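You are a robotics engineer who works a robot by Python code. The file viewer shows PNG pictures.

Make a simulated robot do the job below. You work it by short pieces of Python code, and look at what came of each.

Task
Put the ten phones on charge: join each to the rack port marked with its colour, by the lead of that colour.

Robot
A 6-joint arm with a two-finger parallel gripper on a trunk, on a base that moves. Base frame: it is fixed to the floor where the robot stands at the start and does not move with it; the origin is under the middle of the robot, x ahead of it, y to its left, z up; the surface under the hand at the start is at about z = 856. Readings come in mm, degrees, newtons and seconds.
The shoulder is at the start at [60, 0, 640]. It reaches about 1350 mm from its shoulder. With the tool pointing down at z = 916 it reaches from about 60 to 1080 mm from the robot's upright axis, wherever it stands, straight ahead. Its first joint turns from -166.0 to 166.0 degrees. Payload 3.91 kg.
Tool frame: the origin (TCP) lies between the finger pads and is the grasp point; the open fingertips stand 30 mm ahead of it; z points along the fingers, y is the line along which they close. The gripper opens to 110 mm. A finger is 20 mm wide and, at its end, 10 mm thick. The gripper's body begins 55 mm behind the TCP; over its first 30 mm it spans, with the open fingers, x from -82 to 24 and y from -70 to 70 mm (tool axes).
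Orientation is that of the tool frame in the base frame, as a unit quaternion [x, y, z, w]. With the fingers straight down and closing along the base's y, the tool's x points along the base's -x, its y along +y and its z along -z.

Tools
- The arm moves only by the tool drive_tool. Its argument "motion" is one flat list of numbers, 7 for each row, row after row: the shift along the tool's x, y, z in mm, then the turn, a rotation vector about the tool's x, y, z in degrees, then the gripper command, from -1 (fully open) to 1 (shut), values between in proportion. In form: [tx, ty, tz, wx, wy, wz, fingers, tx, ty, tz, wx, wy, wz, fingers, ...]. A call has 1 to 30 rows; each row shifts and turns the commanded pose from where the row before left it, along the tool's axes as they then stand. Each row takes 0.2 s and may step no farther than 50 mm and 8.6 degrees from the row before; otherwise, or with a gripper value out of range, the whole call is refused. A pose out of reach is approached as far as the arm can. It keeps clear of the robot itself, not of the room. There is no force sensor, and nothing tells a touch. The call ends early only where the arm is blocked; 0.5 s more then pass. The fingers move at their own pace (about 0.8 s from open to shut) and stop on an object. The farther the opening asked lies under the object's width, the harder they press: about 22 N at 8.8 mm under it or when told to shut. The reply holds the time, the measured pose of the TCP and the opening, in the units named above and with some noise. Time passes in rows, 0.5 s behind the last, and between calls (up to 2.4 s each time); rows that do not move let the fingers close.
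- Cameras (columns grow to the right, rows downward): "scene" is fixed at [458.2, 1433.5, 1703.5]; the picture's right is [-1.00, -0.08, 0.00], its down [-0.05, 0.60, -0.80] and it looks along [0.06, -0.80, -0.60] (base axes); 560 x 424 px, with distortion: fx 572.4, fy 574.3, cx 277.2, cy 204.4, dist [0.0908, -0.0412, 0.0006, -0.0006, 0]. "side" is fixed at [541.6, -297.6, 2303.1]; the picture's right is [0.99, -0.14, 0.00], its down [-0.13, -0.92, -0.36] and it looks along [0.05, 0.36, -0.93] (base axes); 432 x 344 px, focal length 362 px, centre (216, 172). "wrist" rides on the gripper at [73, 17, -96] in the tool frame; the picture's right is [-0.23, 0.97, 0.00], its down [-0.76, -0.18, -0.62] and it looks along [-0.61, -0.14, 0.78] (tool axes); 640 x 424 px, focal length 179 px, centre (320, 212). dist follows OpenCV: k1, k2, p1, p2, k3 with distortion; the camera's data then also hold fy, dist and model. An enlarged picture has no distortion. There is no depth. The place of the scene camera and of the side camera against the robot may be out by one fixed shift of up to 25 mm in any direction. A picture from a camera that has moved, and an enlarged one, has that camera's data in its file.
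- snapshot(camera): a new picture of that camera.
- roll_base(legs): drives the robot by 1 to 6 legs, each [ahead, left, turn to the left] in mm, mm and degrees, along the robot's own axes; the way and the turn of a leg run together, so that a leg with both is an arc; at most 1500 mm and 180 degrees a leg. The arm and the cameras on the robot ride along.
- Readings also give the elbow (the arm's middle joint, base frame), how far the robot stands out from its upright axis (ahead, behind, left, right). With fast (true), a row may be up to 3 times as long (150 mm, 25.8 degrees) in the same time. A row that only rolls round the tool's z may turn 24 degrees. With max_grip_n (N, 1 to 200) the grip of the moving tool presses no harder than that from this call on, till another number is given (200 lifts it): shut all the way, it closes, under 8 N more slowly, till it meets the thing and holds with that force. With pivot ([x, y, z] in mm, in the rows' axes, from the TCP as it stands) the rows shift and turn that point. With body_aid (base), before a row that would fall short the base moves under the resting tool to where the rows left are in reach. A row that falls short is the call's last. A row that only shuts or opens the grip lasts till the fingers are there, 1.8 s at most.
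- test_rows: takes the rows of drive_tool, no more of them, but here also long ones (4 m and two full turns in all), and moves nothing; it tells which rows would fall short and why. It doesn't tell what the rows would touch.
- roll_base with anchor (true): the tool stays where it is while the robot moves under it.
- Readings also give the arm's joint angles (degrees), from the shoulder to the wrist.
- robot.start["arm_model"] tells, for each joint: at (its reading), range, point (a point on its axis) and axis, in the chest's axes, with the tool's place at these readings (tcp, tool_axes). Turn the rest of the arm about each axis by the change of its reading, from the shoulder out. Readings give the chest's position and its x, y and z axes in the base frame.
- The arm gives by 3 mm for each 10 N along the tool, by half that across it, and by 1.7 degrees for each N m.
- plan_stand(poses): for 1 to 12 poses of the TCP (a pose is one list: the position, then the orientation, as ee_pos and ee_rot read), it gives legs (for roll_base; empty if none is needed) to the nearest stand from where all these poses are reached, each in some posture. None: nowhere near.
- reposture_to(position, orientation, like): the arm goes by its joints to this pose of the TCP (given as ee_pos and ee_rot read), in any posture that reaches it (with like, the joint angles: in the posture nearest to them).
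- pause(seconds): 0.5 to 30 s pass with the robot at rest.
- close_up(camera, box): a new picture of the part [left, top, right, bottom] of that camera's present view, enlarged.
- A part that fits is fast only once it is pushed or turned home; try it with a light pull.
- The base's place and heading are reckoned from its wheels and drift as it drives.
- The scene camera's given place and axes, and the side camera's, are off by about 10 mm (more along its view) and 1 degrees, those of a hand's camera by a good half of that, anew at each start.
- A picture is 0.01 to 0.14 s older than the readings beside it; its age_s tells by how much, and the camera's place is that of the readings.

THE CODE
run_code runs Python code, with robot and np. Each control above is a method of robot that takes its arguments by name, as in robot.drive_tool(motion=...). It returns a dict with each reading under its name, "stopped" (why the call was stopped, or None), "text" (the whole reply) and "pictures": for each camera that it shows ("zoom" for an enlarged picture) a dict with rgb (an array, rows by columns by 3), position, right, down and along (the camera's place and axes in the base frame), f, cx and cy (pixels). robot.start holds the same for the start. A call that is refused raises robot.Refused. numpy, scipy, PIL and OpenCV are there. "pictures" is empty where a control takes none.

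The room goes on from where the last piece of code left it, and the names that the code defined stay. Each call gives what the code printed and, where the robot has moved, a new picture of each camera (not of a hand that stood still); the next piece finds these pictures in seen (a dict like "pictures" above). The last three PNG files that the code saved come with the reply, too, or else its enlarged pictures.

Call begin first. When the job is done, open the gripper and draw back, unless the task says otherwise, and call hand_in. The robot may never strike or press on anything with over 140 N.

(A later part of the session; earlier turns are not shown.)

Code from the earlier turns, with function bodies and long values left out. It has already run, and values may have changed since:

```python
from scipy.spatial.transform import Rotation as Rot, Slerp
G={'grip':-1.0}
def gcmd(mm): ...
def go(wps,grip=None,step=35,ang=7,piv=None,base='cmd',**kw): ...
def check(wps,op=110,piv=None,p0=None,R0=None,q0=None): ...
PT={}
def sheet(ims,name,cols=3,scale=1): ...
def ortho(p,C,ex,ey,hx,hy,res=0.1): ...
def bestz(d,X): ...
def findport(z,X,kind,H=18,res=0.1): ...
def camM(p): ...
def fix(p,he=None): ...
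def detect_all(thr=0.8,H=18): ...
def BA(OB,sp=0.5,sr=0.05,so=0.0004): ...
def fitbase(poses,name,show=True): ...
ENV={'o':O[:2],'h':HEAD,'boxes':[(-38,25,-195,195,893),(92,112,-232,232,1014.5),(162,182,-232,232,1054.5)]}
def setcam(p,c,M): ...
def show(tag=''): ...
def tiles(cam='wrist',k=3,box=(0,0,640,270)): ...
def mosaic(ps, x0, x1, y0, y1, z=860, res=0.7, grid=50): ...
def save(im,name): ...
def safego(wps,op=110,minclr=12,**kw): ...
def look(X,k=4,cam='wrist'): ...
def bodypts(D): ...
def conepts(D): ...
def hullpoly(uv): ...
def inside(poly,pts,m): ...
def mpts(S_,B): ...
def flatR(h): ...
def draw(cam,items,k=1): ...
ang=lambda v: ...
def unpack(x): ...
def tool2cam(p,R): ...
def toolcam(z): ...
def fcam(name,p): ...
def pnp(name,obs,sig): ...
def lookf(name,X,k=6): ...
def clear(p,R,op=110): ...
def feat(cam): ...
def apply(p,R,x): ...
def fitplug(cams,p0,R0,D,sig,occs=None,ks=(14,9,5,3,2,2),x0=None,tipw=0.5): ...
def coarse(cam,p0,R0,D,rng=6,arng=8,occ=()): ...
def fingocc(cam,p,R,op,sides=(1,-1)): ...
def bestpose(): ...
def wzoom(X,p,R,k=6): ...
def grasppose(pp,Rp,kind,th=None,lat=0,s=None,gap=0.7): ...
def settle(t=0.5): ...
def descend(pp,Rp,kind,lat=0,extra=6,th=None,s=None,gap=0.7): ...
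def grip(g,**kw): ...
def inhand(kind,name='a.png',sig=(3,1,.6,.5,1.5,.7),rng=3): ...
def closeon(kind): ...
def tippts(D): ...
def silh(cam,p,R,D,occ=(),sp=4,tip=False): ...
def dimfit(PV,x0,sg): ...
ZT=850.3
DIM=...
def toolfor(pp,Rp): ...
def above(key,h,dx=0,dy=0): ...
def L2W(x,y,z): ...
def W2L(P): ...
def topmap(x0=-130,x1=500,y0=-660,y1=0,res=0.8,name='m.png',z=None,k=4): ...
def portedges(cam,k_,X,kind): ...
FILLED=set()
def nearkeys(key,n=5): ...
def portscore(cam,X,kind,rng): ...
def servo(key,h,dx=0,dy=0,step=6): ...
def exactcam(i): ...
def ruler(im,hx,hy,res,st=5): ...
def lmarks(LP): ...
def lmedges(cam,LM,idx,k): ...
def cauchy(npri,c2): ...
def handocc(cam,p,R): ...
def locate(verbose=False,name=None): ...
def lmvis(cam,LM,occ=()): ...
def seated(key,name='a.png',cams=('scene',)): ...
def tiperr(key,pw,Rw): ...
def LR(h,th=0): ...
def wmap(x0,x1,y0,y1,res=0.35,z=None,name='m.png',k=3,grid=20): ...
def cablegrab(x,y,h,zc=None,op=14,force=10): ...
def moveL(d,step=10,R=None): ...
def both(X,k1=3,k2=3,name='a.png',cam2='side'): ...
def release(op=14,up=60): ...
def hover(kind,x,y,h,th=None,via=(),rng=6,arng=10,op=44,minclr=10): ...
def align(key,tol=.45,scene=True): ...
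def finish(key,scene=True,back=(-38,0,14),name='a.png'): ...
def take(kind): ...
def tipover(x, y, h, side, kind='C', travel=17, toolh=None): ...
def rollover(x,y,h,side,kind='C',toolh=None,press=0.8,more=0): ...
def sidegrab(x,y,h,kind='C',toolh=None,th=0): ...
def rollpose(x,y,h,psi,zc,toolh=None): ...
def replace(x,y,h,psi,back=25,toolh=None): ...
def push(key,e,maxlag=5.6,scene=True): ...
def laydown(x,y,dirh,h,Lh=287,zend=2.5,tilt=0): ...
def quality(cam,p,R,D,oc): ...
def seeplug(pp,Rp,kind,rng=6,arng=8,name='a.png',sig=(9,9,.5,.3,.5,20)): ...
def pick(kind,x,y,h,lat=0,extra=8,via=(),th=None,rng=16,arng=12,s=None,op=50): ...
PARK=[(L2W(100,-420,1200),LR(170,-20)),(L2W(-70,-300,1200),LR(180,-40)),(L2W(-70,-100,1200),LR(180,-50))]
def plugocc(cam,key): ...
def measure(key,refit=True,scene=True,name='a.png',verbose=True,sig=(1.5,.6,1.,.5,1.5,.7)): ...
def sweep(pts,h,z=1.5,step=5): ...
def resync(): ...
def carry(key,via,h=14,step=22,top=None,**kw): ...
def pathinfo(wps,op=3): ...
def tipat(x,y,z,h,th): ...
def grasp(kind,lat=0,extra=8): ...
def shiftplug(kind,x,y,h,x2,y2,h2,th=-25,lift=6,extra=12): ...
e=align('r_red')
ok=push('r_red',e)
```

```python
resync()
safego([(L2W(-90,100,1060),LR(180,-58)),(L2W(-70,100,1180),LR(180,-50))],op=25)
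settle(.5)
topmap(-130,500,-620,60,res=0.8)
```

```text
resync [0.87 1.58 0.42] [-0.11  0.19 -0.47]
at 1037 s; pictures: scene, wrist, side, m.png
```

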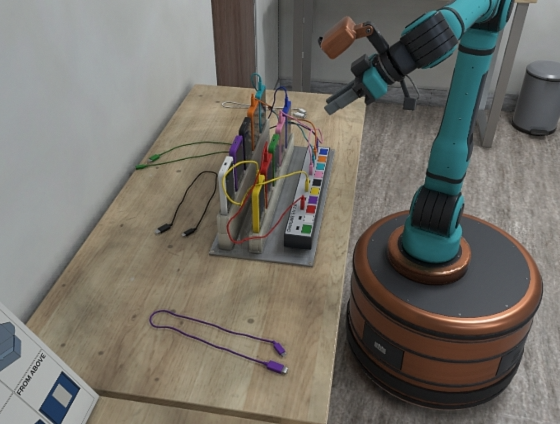

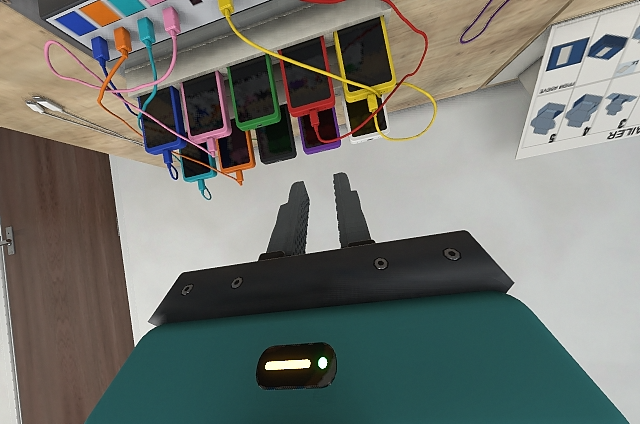

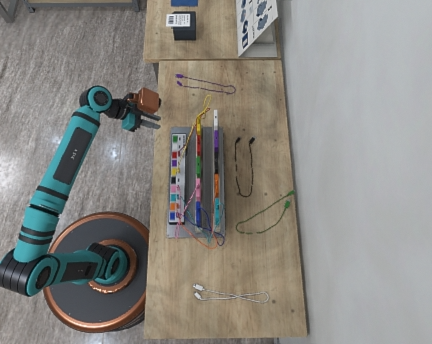

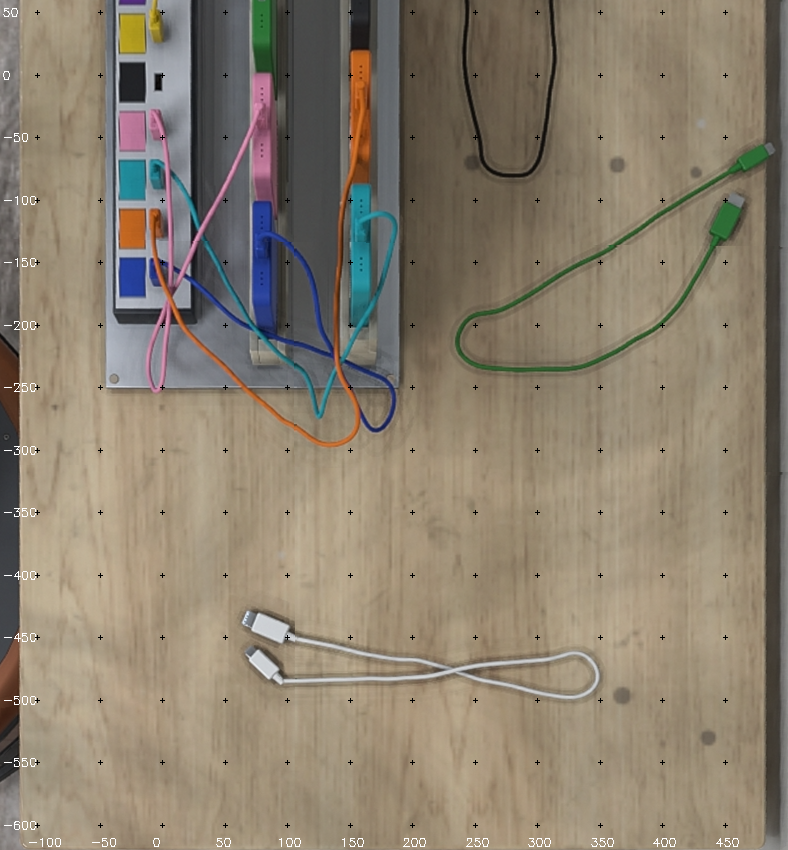

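```python
for h in (90,270):
    w=[(L2W(100,-50,1260),LR(180,-20)),(L2W(280,-350,1220),LR((180+h)/2,0)),(L2W(348,-480,1050),LR(h,0)),(L2W(348,-480,900),LR(h,0))]
    c=check(w,14);print(h,c)
    w2=[tipat(320,-480,950,h,0),tipat(240,-480,1100,h,0),tipat(200,-480,1180,h,0),tipat(320,-400,1190,h,0),tipat(320,0,1190,h,0),tipat(300,400,1190,h,0),tipat(-40,400,1170,h,0)]+laydown(-45,390,0,h)
    c=check(w+w2,3);print(h,c)
print(ENV)
```

```text
90 {'clr': array([267.23, 180.91, 153.56,  19.7 ,  57.  ]), 'marg': array([103.04,  68.68,  47.68, 120.28,   7.81,  95.36]), 'dq': np.float64(4.7), 'q5': np.float64(74.9), 'q': array([20.04, 14.51, 90.62,  0.  , 74.88, 76.64])}
90 {'clr': array([184.24,  59.24,  36.  ,   2.5 ,  57.  ]), 'marg': array([103.04,  68.68,   7.3 , 120.28, -12.51,  16.59]), 'dq': np.float64(9.2), 'q5': np.float64(74.9), 'q': array([-42.47,  34.89,  61.28,   0.  ,  83.84, 139.16])}
270 {'clr': array([267.23, 180.91, 152.95,  19.7 ,  57.  ]), 'marg': array([103.04,  68.68,  47.68, 120.28,   7.81,  68.64]), 'dq': np.float64(6.2), 'q5': np.float64(74.9), 'q': array([  20.04,   14.5 ,   90.64,    0.  ,   74.88, -103.36])}
270 {'clr': array([207.5 ,  91.95,  64.  ,   2.5 ,  57.  ]), 'marg': array([  103.04, -4286.65, -9044.68,   120.28, -4715.75,    65.32]), 'dq': np.float64(9000.0), 'q5': np.float64(74.9), 'q': array([  -42.48,  4404.65, -9042.68,     0.  ,  4818.04,   -40.83])}
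{'o': array([459.08, 266.22]), 'h': np.float64(-6.677739798332418), 'boxes': [(-42, 28, -200, 200, 893), (77, 95, -228, 228, 1014.5), (147, 165, -228, 228, 1054.5)]}
at 1037 s; pictures: none, as the robot has not moved
```

```python
h=90
w=[(L2W(100,-50,1260),LR(180,-20)),(L2W(280,-350,1220),LR((180+h)/2,0)),(L2W(348,-480,1050),LR(h,0)),(L2W(348,-480,900),LR(h,0))]
def tip2(x,y,z,h,th,out):
    # tilt 'out' degrees away from the robot in addition
    R=LR(h,th);p=L2W(x,y,z);d=p[:2]/np.linalg.norm(p[:2]);ax=np.cross([0,0,-1.],[d[0],d[1],0])
    R=Rot.from_rotvec(ax*np.radians(out)).as_matrix()@R
    return p-R@[0,0,30],R
w2=[tip2(335,-480,930,h,0,0),tip2(290,-480,1040,h,0,8),tip2(200,-480,1150,h,0,18),tip2(200,-480,1195,h,0,22),tip2(330,-400,1195,h,0,22),tip2(330,0,1195,h,0,25),tip2(300,400,1195,h,0,25),tip2(-45,395,1175,h,0,28)]
for i in range(len(w2)):
    c=check(w+w2[:i+1],3);print(i,np.round(c['q']),np.round(c['marg']),np.round(c['clr']))
def laydown2(x,y,dirh,h,Lh=287,zend=2.5,out=28):
    d=np.array([np.cos(np.radians(dirh)),np.sin(np.radians(dirh))]);wps=[]
    for s,hh in ((0,Lh+10),(14,Lh-3),(48,Lh-18),(104,Lh-62),(Lh-58,95),(Lh-18,35),(Lh-4,zend+4),(Lh-2,zend)):
        p,R=tip2(x+d[0]*s,y+d[1]*s,ZT+hh,h,0,out*max(0,hh-100)/190);wps.append((p-G['off'],R))
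    return wps
print(check(w+w2+laydown2(-45,390,0,h),3))
```

```text
0 [20. 13. 87.  0. 81. 76.] [103.  69.  48. 120.   8.  95.] [267. 181. 154.  20.  57.]
1 [21.  5. 85.  0. 82. 75.] [103.  69.  48. 120.   8.  95.] [267. 181. 154.  20.  57.]
2 [24. -6. 86.  1. 82. 73.] [103.  69.  48. 120.   8.  95.] [267. 181. 154.  20.  57.]
3 [24. -6. 82.  1. 82. 73.] [103.  69.  48. 120.   8.  95.] [267. 181. 154.  20.  57.]
4 [14.  5. 70.  0. 83. 83.] [103.  69.  48. 120.   8.  89.] [267. 181. 154.  20.  57.]
5 [-18.  10.  65.  -1.  81. 114.] [103.  69.  48. 120.   8.  58.] [267. 181. 154.  20.  57.]
6 [-40.  44.   9.  -1.  99. 137.] [103.  69.   7. 120.   8.  35.] [267. 181. 154.  20.  57.]
7 [-59.   9.  68.  -2.  75. 156.] [103.  69.   7. 120.   8.  16.] [267. 181. 154.  20.  57.]
{'clr': array([184.24,  52.11,  30.58,   2.5 ,  57.  ]), 'marg': array([103.04,  68.68,   7.3 , 120.28,   7.81,  15.74]), 'dq': np.float64(14.0), 'q5': np.float64(69.9), 'q': array([-42.47,  34.89,  61.28,   0.  ,  83.84, 139.16])}
at 1037 s; pictures: none, as the robot has not moved
```

```python
safego(w[:3]+[(L2W(348,-480,930),LR(90,0))],op=44,grip=gcmd(44));settle(.8)
wmap(290,400,-530,-420,res=0.2)
```

```text
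at 1045 s; pictures: scene, wrist, side, m.png
```

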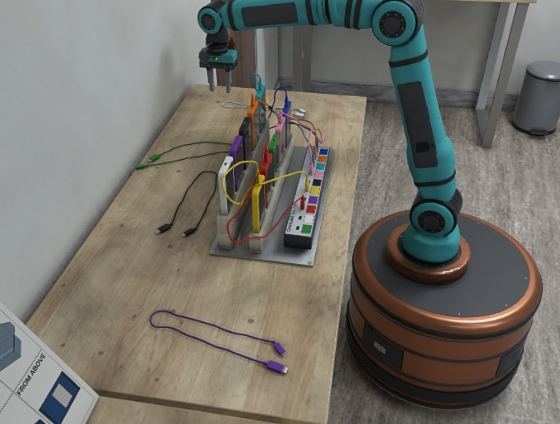

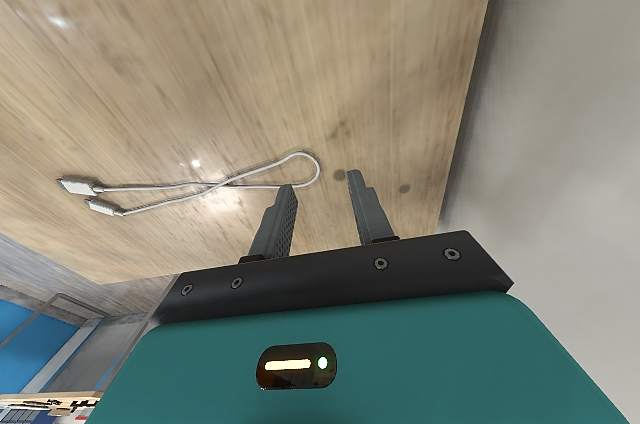

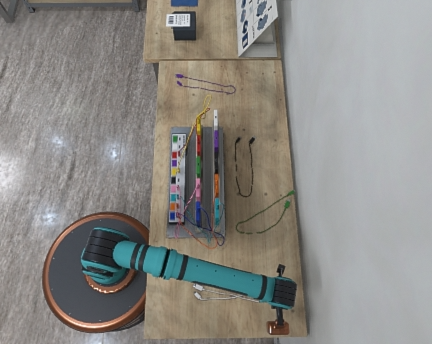

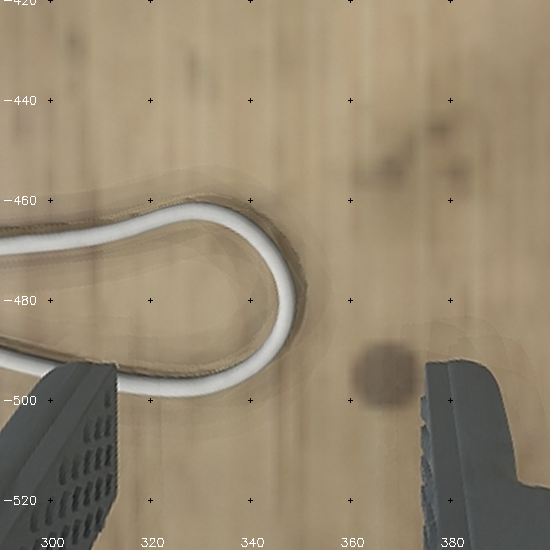

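```python
cablegrab(346,-480,90)
wl=[tip2(335,-480,930,h,0,0),tip2(290,-480,1040,h,0,8),tip2(200,-480,1150,h,0,18),tip2(200,-480,1195,h,0,22)]
safego([(p-G['off'],R) for p,R in wl],op=3,minclr=-2,step=22);settle(1.5)
print(G['r']['opening'])
```

```text
at [ 345.31 -480.14  850.67]
opening 3.0
3.0
at 1057 s; pictures: scene, wrist, side
```

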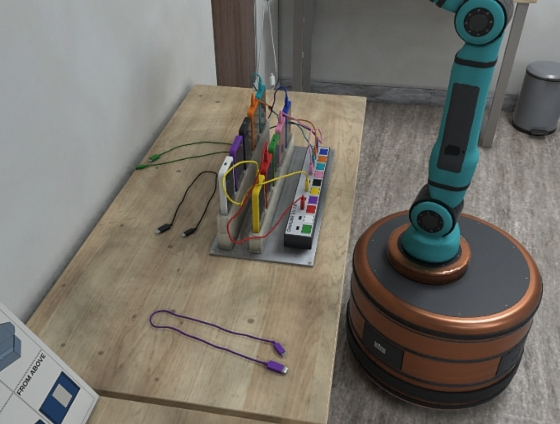

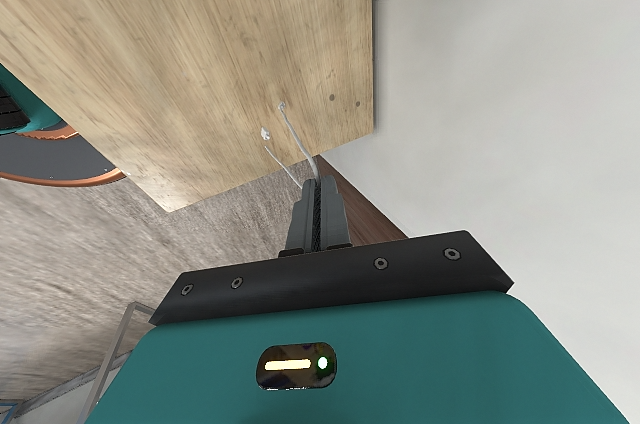

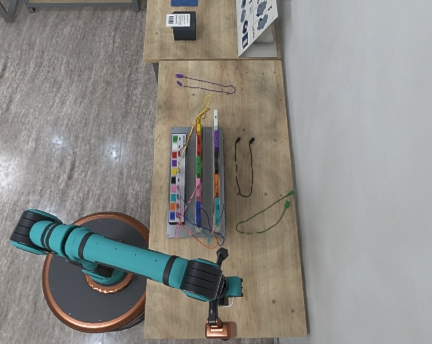

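```python
wl=[tip2(330,-420,1195,h,0,22),tip2(330,0,1195,h,0,25),tip2(300,220,1195,h,0,28),tip2(230,385,1190,h,0,30),tip2(-30,395,1178,h,0,28)]
print(check([(p-G['off'],R) for p,R in wl],3))
safego([(p-G['off'],R) for p,R in wl],op=3,minclr=-2,step=26);settle(2.5)
both(L2W(-30,395,950),2.5,3)
```

```text
{'clr': array([306.69, 187.84, 150.89, 321.19, 113.41]), 'marg': array([105.42,  79.49,  40.6 , 161.94,  32.04,  16.7 ]), 'dq': np.float64(3.4), 'q5': np.float64(75.1), 'q': array([-58.58,   9.83,  67.11,  -2.06,  75.14, 155.3 ])}
at 1074 s; pictures: scene, wrist, side, a.png
```

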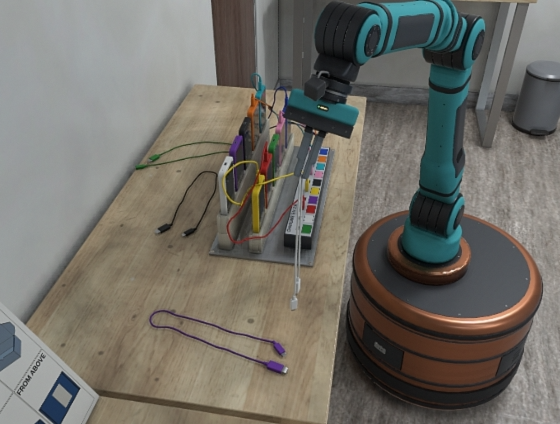

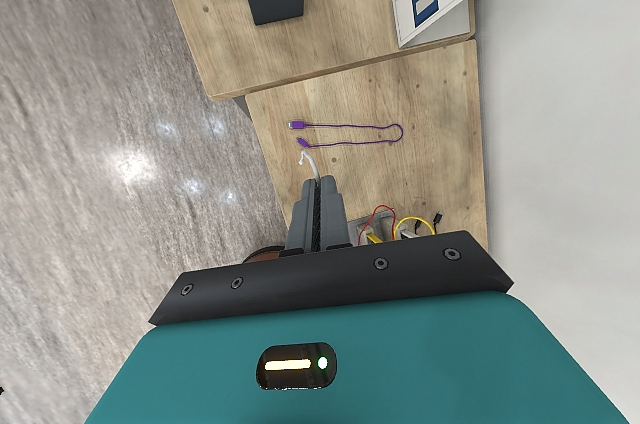

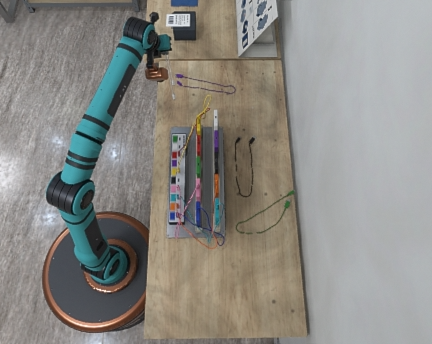

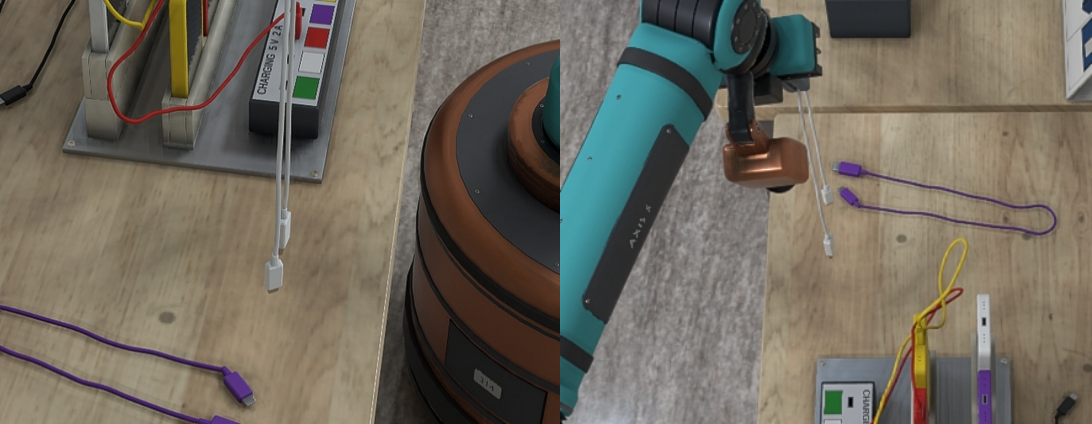

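```python
wl=laydown2(-45,378,0,90)
print(check(wl,3))
safego(wl,op=3,minclr=-2,step=18);settle(.8)
release()
safego([tip2(240,378,1000,90,0,0),tip2(150,300,1150,135,0,20),(L2W(-70,100,1180),LR(180,-50))],op=14);settle(.5)
topmap(-130,350,200,600,res=0.5)
```

```text
{'clr': array([178.63,  45.27,  17.73,   2.72, 167.08]), 'marg': array([104.88,  84.45,  58.55, 161.7 ,  24.99,  15.95]), 'dq': np.float64(4.5), 'q5': np.float64(69.7), 'q': array([-42.04,  33.55,  63.51,   0.  ,  82.95, 138.72])}
at 1091 s; pictures: scene, wrist, side, m.png
```

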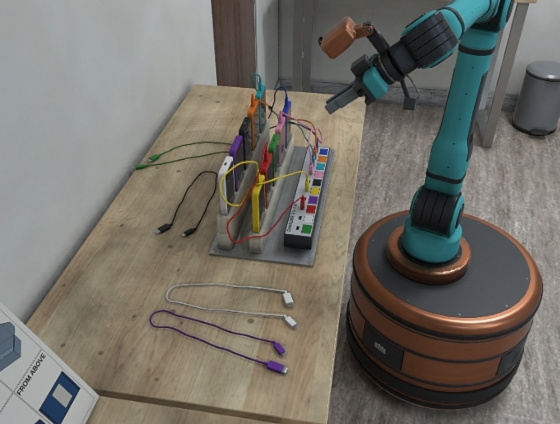

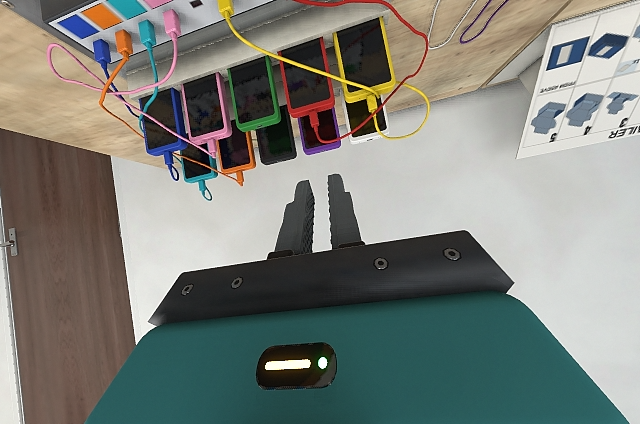

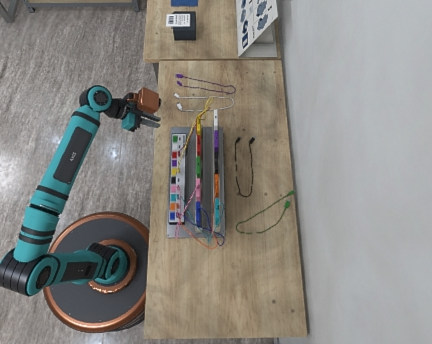

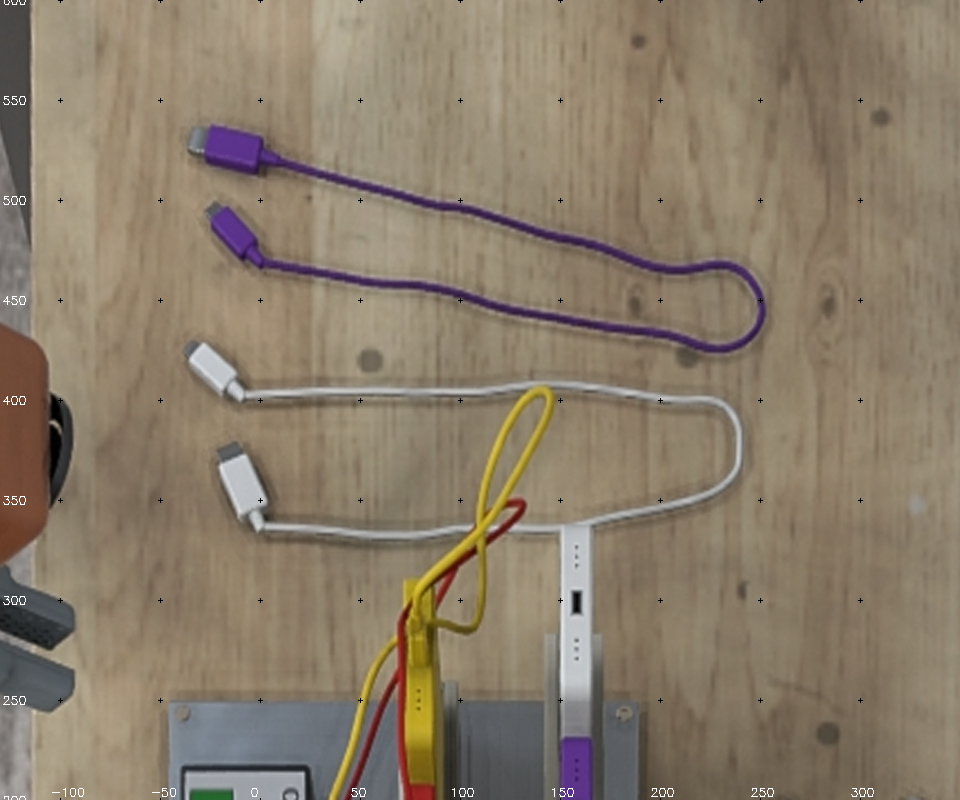

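```python
safego([tipat(-30,330,1120,150,-40),tipat(-9,357,980,112,-25)],op=30,grip=gcmd(28))
shiftplug('A',-9,357,112,-45,368,186)
go([(G['cp'],G['cR'])]*2,grip=gcmd(60));settle(.8)
wmap(-100,60,320,460,res=0.25)
```

```text
height over aim 0.09819490176766976
opening 14.9
at 1109 s; pictures: scene, wrist, side, m.png
```

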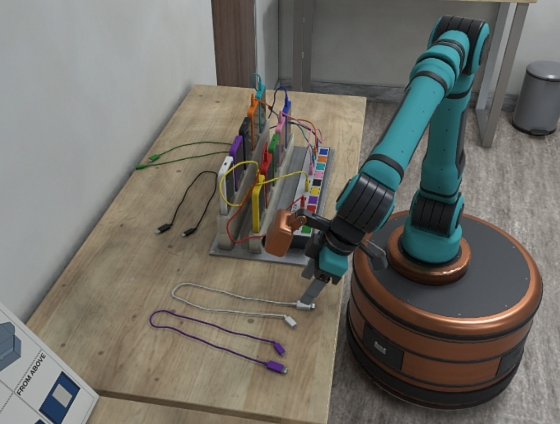

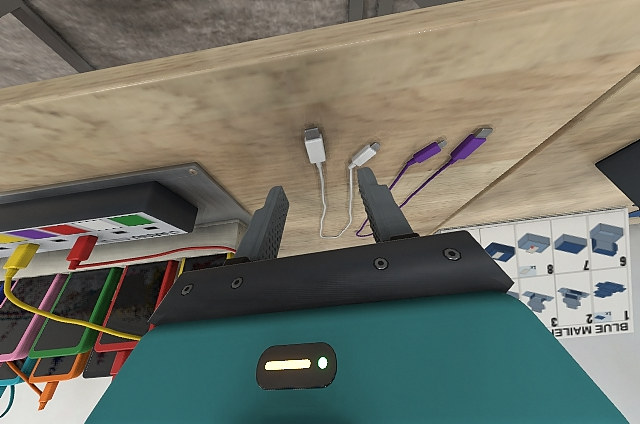

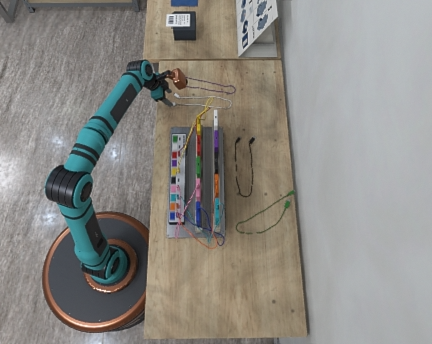

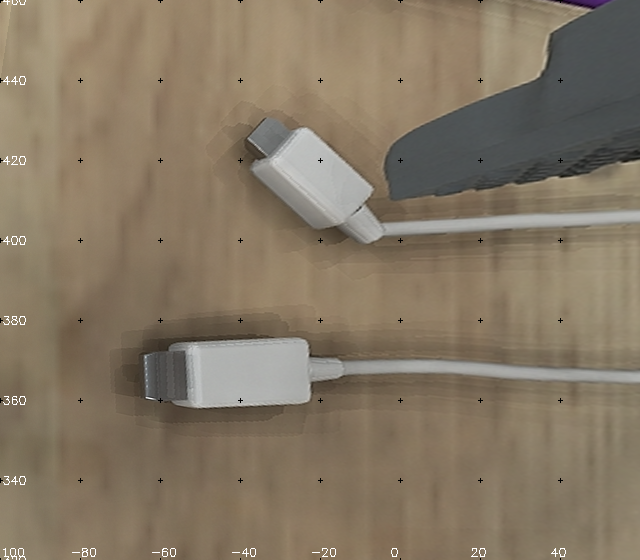

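```python
pick('A',-42,367,182,via=[tipat(-45,368,960,184,0)],rng=6,arng=8,op=44)
```

```text
plug [-42.61 367.19 855.51] 182.5 q 1.0 tilt [-0.16  0.51] off [-1.74 -1.06  2.04]
local [-42.61 367.19 855.51] 182.5
plug [-42.46 367.   855.17] 182.7 q 0.91 tilt [-0.13  0.21] off [-1.88 -1.59  2.3 ]
plug [-41.97 366.98 855.55] 182.6 q 1.0 tilt [-0.03  0.22] off [-1.28 -0.88  1.88]
open 24.1 corner in plug frame [ 5.02 -0.98 -0.65]
in hand [12.36  0.   36.5 ] tilt 28.9 {'n': 195, 'inl': 0.55, 'med': 0.61, 'x': array([-0., -0.,  0.,  0.,  0.,  0.])} open 15.0
at 1118 s; pictures: scene, wrist, side, a.png
```

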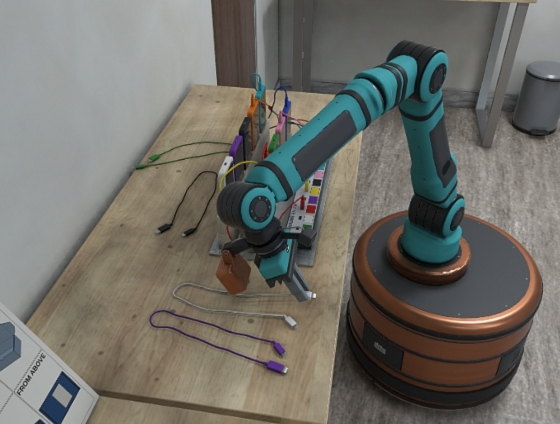

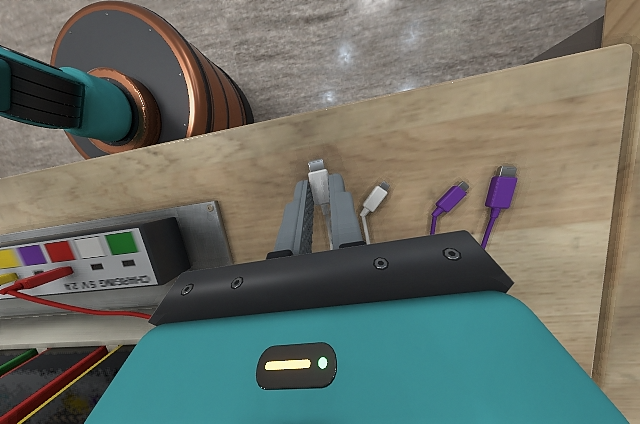

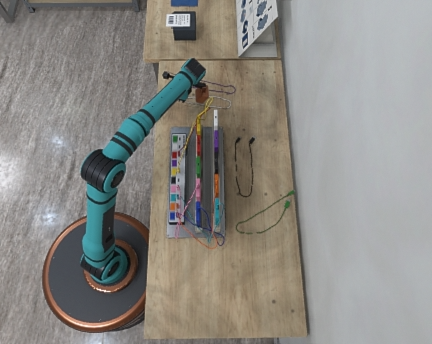

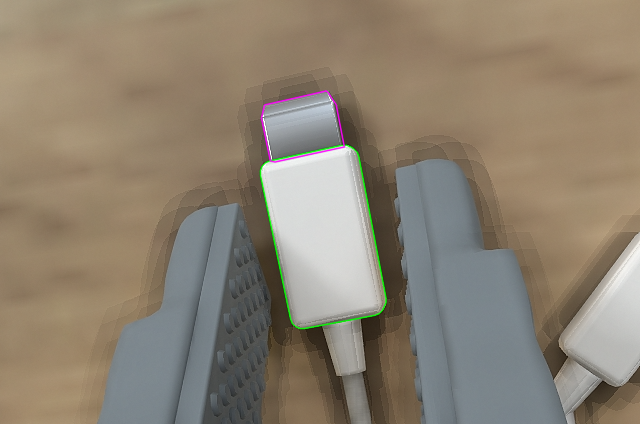

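```python
via=[(L2W(-45,365,950),LR(180,8)),(L2W(-35,300,990),LR(180,-30)),(L2W(-20,210,985),LR(180,-58)),(L2W(-15,145,975),LR(180,-62))]
carry('r_white',via,top=20)
```

```text
loc {'n': 155, 'inl': 0.86, 'med': 0.23, 'x': array([-0.18,  0.81, -0.54,  0.07,  0.01,  0.04])}
fit 0.86 [ 0.02  0.23 -1.21  0.11 -0.69 -0.11] rel [11.79 -0.23 37.57] 28.2
tip [ 1.23  0.32 12.27] ang [0.07 0.7  0.25] offz 0.7 loc 155 0.86
at 1124 s; pictures: scene, wrist, side, a.png
```

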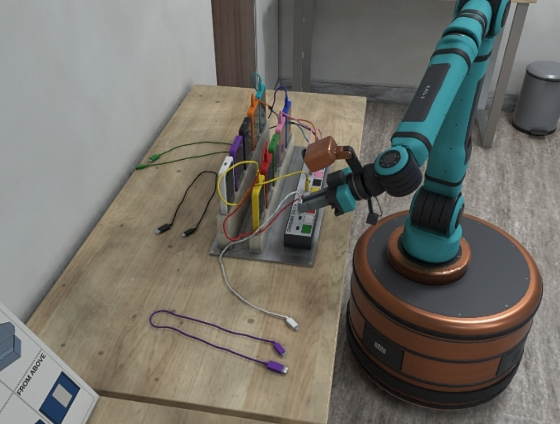

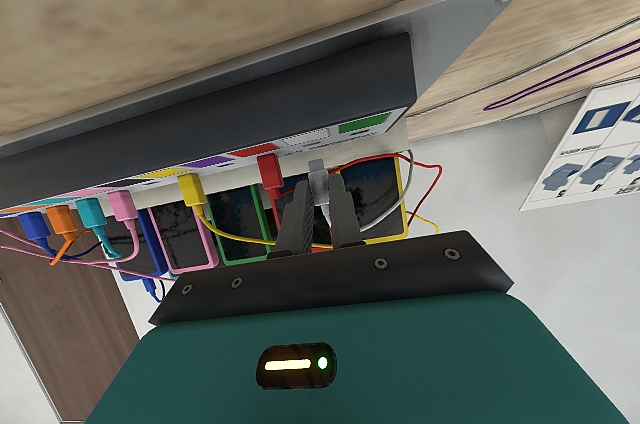

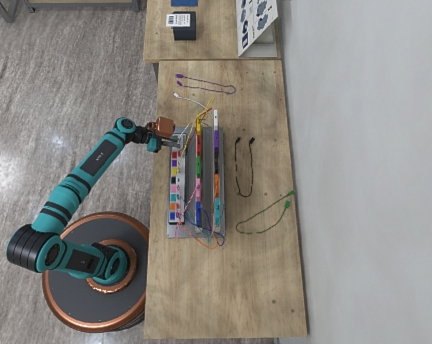

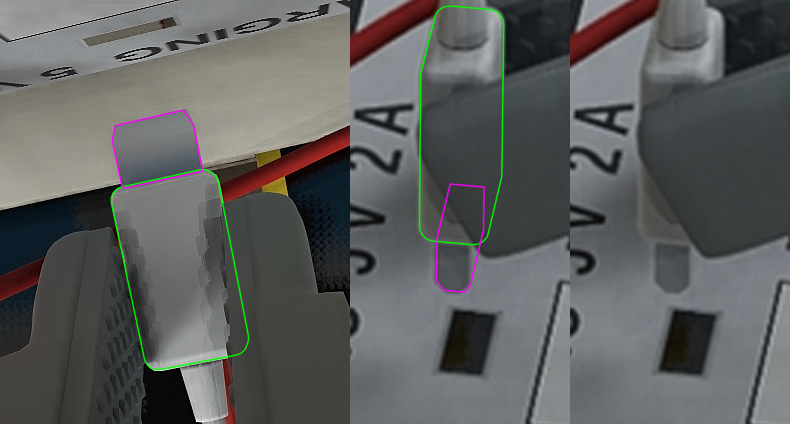

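```python
e=align('r_white')
ok=push('r_white',e)
print(ok)
if ok: finish('r_white')
```

```text
tip [-0.05  0.71  4.49] ang [-0.04  0.54 -0.39] offz 1.1 loc 146 0.94
tip [0.14 0.38 1.48] ang [-0.02  0.33 -0.23] offz 0.5 loc 140 0.95
tip [-0.51 -0.04 -1.65] ang [-0.01  0.15 -0.25] offz 1.7 loc 134 0.95
tip [-0.51 -0.12 -2.63] ang [ 0.06 -0.08 -0.24] offz 3.1 loc 129 0.92
tip [-0.52 -0.25 -3.98] ang [ 0.06 -0.11 -0.21] offz 4.2 loc 130 0.89
tip [-0.43 -0.06 -5.01] ang [ 0.08 -0.17 -0.28] offz 5.6 loc 118 0.96
tip [-0.19  0.28 -7.33] ang [ 0.06 -0.18 -0.34] offz 5.1 loc 28 0.75
tip [-0.25  0.3  -8.18] ang [ 0.18 -0.37 -0.32] offz 5.9 loc 26 0.85
tip [-0.24  0.31 -8.32] ang [ 0.23 -0.46 -0.35] offz 6.9 loc 27 0.78
tip [-0.38  0.17 -8.53] ang [ 0.26 -0.59 -0.29] offz 7.8 loc 33 0.67
end: proud by 0.32, lag 7.3, slip 0.16
True
pull: tip [-0.56  0.25 -7.94] ang [ 0.08  0.73 -0.31] offz 0.9 loc 26 0.92
r_white front face [-0.2   0.26 -0.07] angles [ 0.07 -0.82  0.88] 0.98
at 1146 s; pictures: scene, wrist, side, a.png
```

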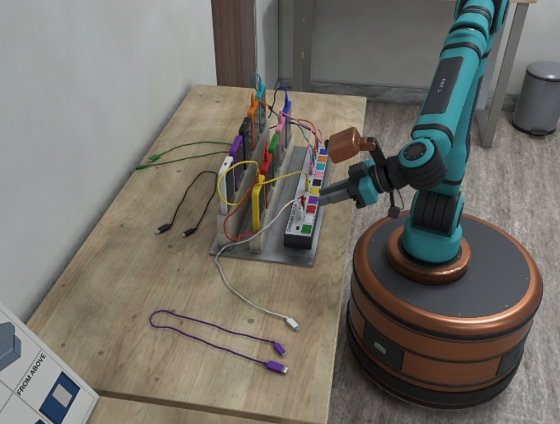

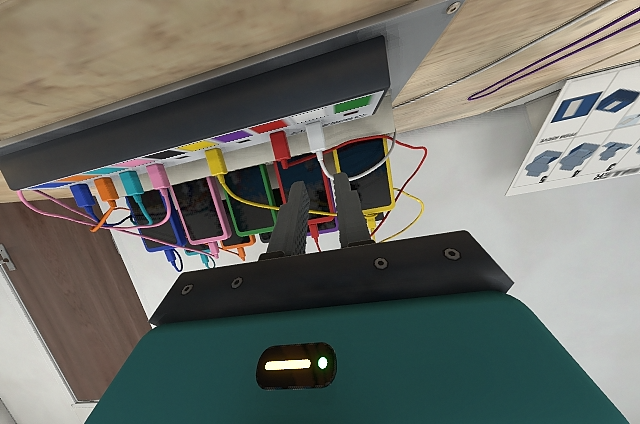

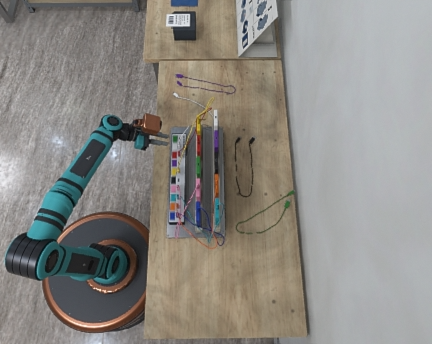

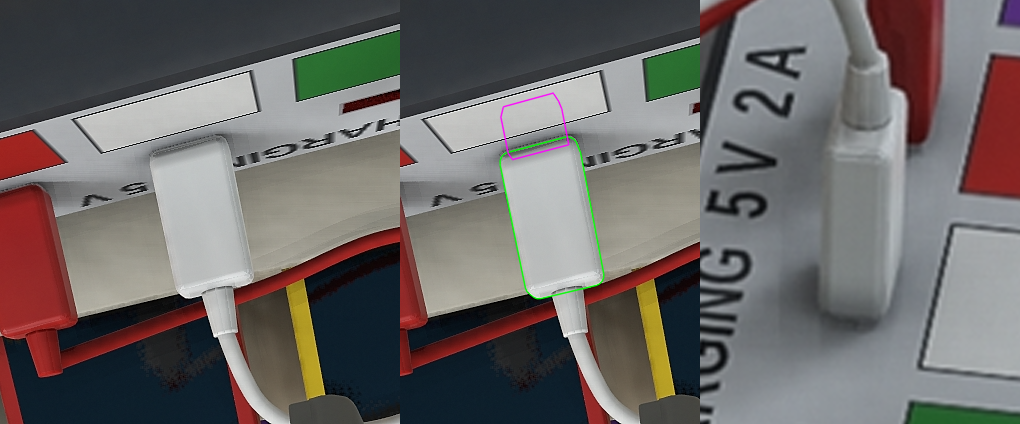

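```python
resync()
safego([(L2W(-90,200,1030),LR(180,-55)),tipat(-40,380,1000,160,-30),tipat(-24,416,915,135,-25)],op=60,grip=gcmd(60));settle(.8)
wmap(-80,80,360,500,res=0.25)
```

```text
resync [-1.25 -0.52  1.65] [ 0.04 -0.11 -0.  ]
at 1150 s; pictures: scene, wrist, side, m.png
```

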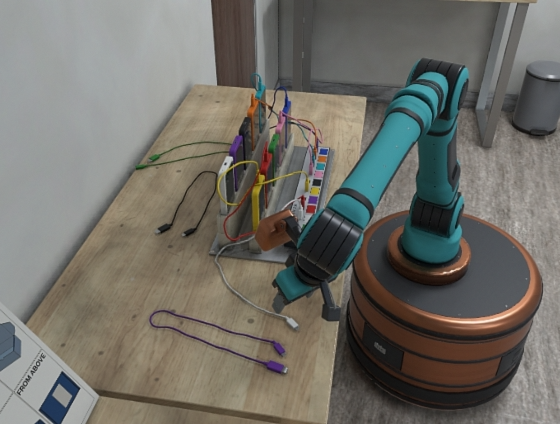

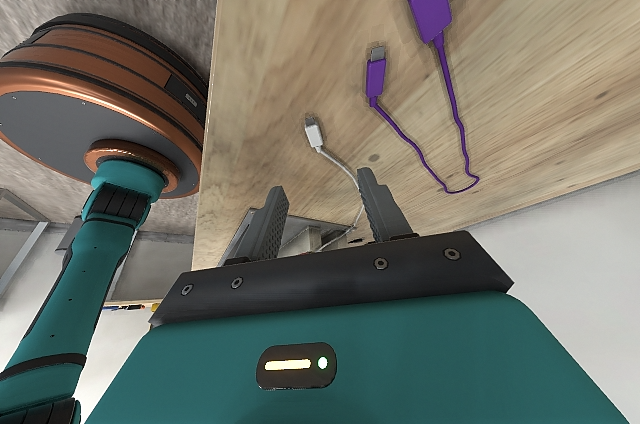

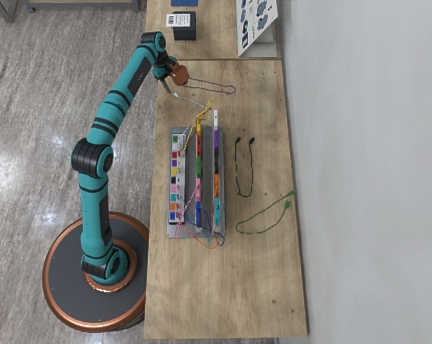

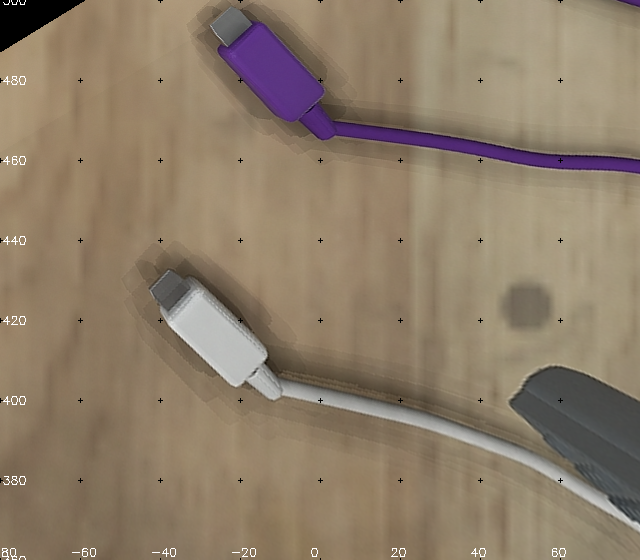

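```python
shiftplug('C',-27,418,133,-38,408,172)
pick('C',-36,408,170,via=[tipat(-38,408,960,172,0)],rng=8,arng=12,op=44)
```

```text
height over aim -0.35984313361268505
opening 11.4
plug [-38.65 408.93 854.53] 167.4 q 1.0 tilt [-0.12  0.14] off [-0.13 -0.26  2.63]
local [-38.65 408.93 854.53] 167.4
plug [-39.3  408.5  854.42] 167.5 q 1.0 tilt [-0.1   0.11] off [-0.3  -0.38  2.33]
plug [-38.74 408.52 855.  ] 167.6 q 1.0 tilt [-0.1   0.15] off [ 0.49 -0.73  1.96]
open 20.8 corner in plug frame [ 1.62  0.19 -0.5 ]
in hand [12.19 -0.07 36.22] tilt 28.5 {'n': 150, 'inl': 0.89, 'med': 0.2, 'x': array([ 0.43,  0.07,  0.73, -0.1 , -0.13,  0.48])} open 11.5
at 1172 s; pictures: scene, wrist, side, a.png
```

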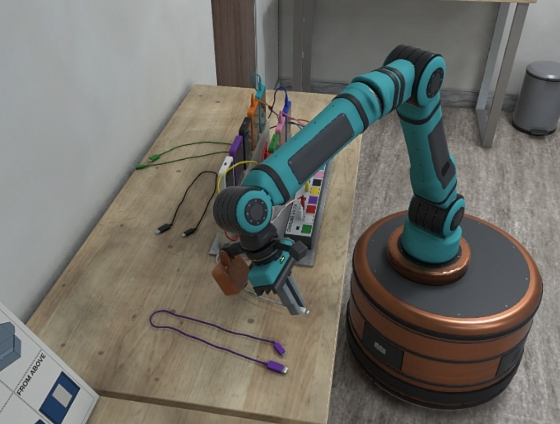

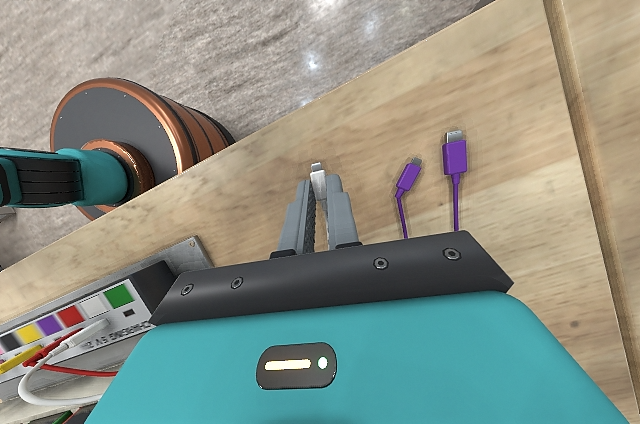

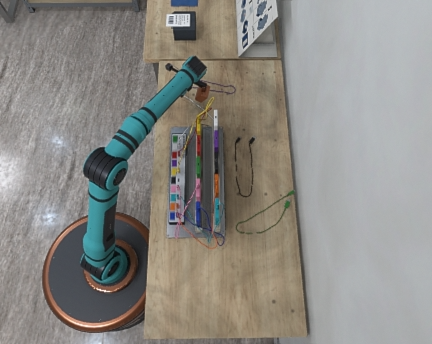

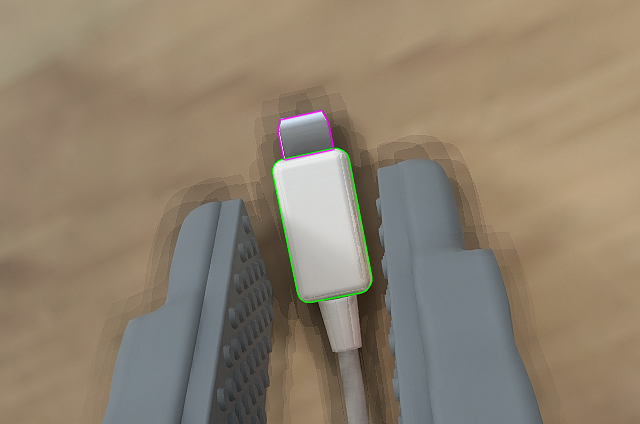

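```python
via=[(L2W(-45,400,960),LR(176,5)),(L2W(-40,370,1080),LR(180,-35)),(L2W(0,290,1170),LR(180,-55)),(L2W(100,200,1165),LR(180,-62))]
carry('p_white',via,top=40)
```

```text
loc {'n': 70, 'inl': 0.74, 'med': 0.19, 'x': array([-0.18,  1.59,  0.61,  0.05, -0.  , -0.1 ])}
fit 0.89 [ 0.04  0.05 -1.1   0.05  0.43 -0.25] rel [11.7  -0.13 37.21] 28.9
tip [ 0.62  2.42 11.3 ] ang [ 0.46 -0.29 -0.03] offz -0.1 loc 70 0.74
at 1179 s; pictures: scene, wrist, side, a.png
```

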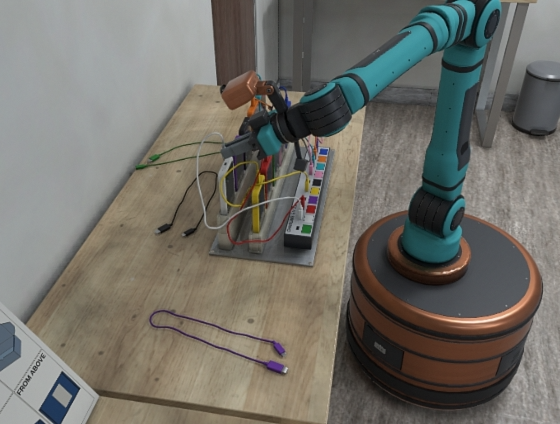

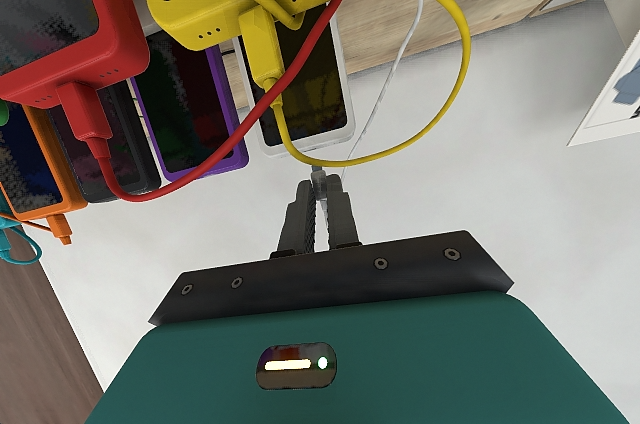

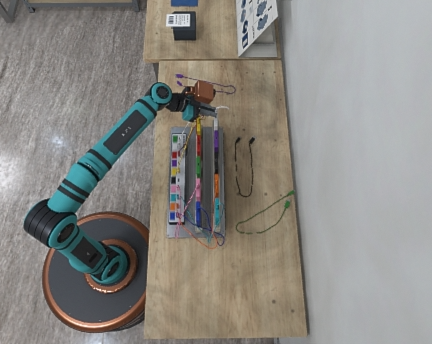

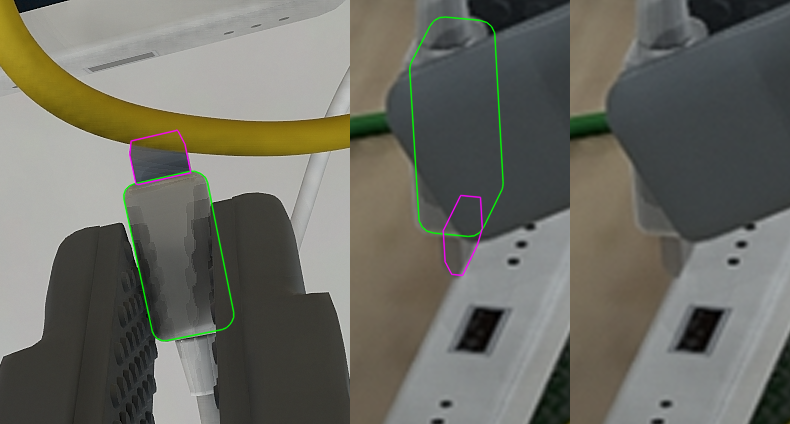

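```python
e=align('p_white');print(G['fit']['inl'])
```

```text
tip [0.71 0.26 4.16] ang [ 0.75  1.21 -0.16] offz 0.1 loc 77 0.91
tip [ 0.42 -0.14  2.22] ang [-0.15  0.2   0.16] offz 0.3 loc 75 0.91
0.72
at 1182 s; pictures: scene, wrist, side, a.png
```

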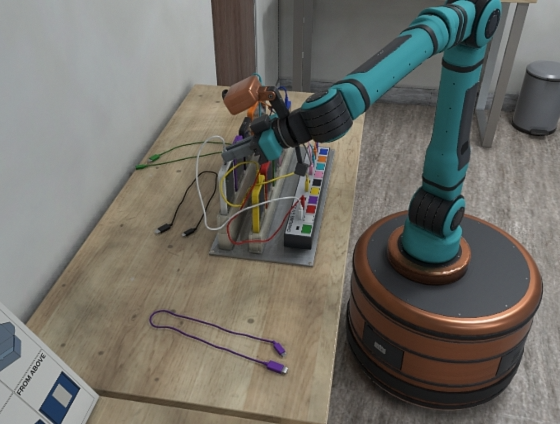

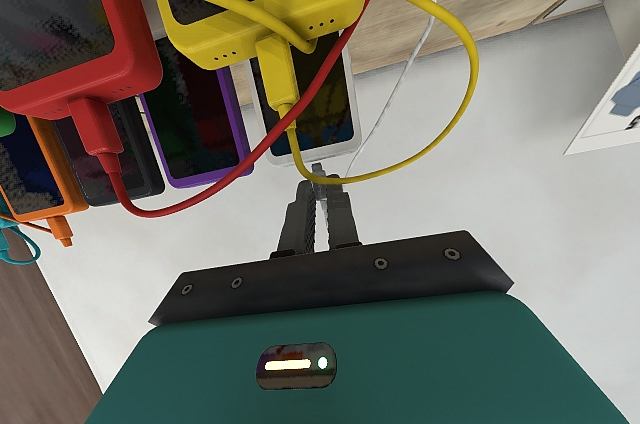

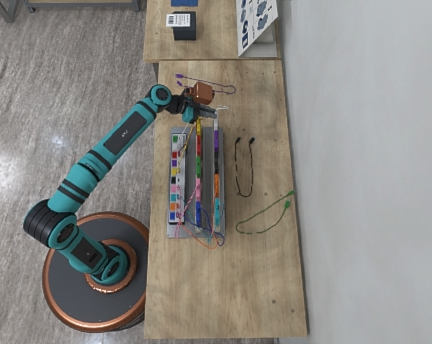

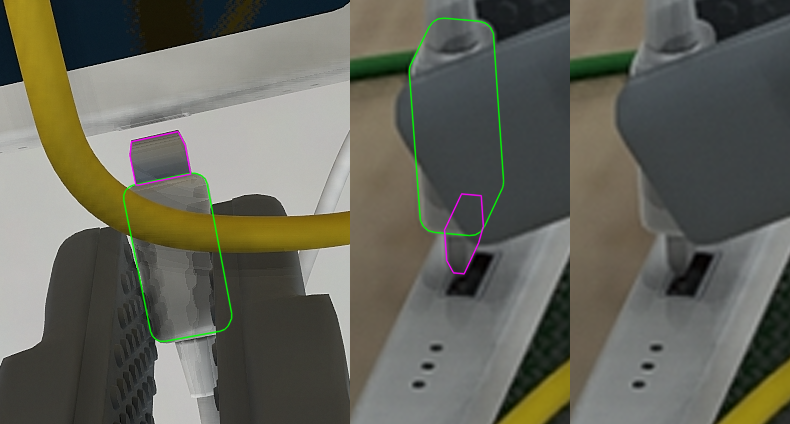

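```python
ok=push('p_white',e)
print(ok)
if ok: finish('p_white',back=(-32,0,28))
```

```text
tip [-0.4  -0.48 -1.23] ang [-0.09 -0.11  0.31] offz 1.9 loc 80 0.82
tip [ 0.12 -0.52 -2.11] ang [-0.22 -0.29  0.19] offz 3.4 loc 81 0.96
tip [-0.66 -0.53 -3.05] ang [-0.14 -0.56  0.3 ] offz 4.8 loc 79 0.84
tip [ 0.07 -0.38 -6.25] ang [-0.18 -0.38  0.28] offz 3.5 loc 83 0.9
tip [-0.27 -0.35 -6.23] ang [-0.07 -0.73  0.24] offz 5.8 loc 84 0.95
end: proud by 0.02, lag 5.5, slip 0.39
True
pull: tip [ 0.9  -0.14 -6.31] ang [-0.29  0.41  0.15] offz -0.4 loc 79 0.62
p_white front face [ 0.13 -0.26  0.08] angles [ 0.24 -0.27 -0.43] 0.97
at 1198 s; pictures: scene, wrist, side, a.png
```

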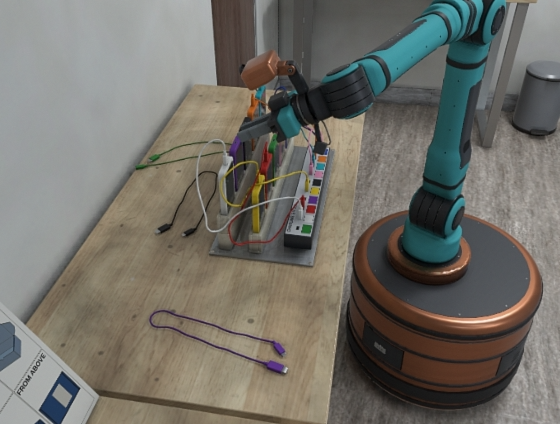

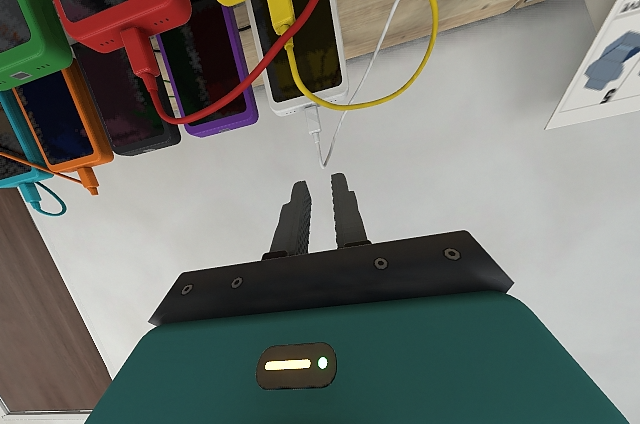

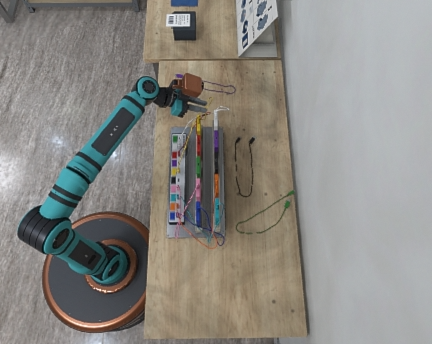

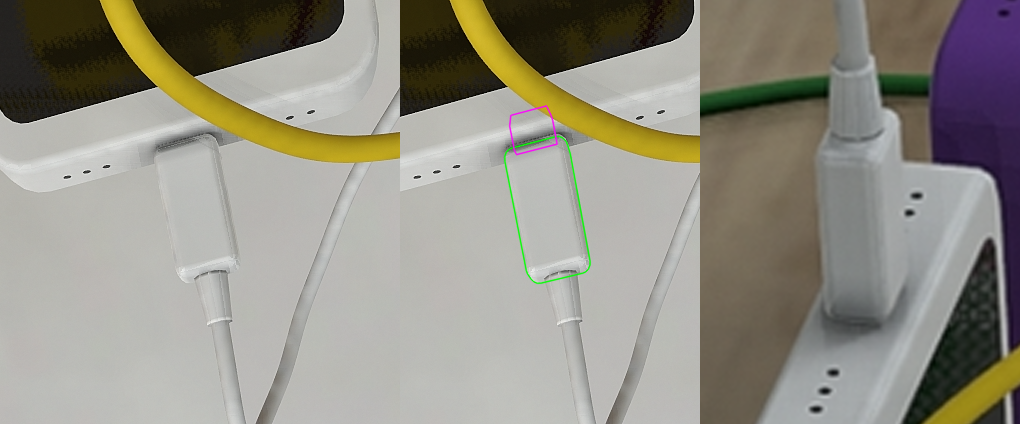

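```python
resync()
safego([(L2W(20,220,1200),LR(180,-55)),(L2W(-40,380,1130),LR(170,-40)),tipat(-13,484,960,130,-25)],op=30,grip=gcmd(25))
shiftplug('C',-12.5,482.5,130,-30,450,178,extra=10)
go([(G['cp'],G['cR'])]*2,grip=gcmd(60));settle(.8)
wmap(-80,80,420,560,res=0.25)
```

```text
resync [ 1.05 -1.06  0.73] [ 0.34 -0.06  0.32]
height over aim 0.7141718250614986
opening 11.5
at 1216 s; pictures: scene, wrist, side, m.png
```

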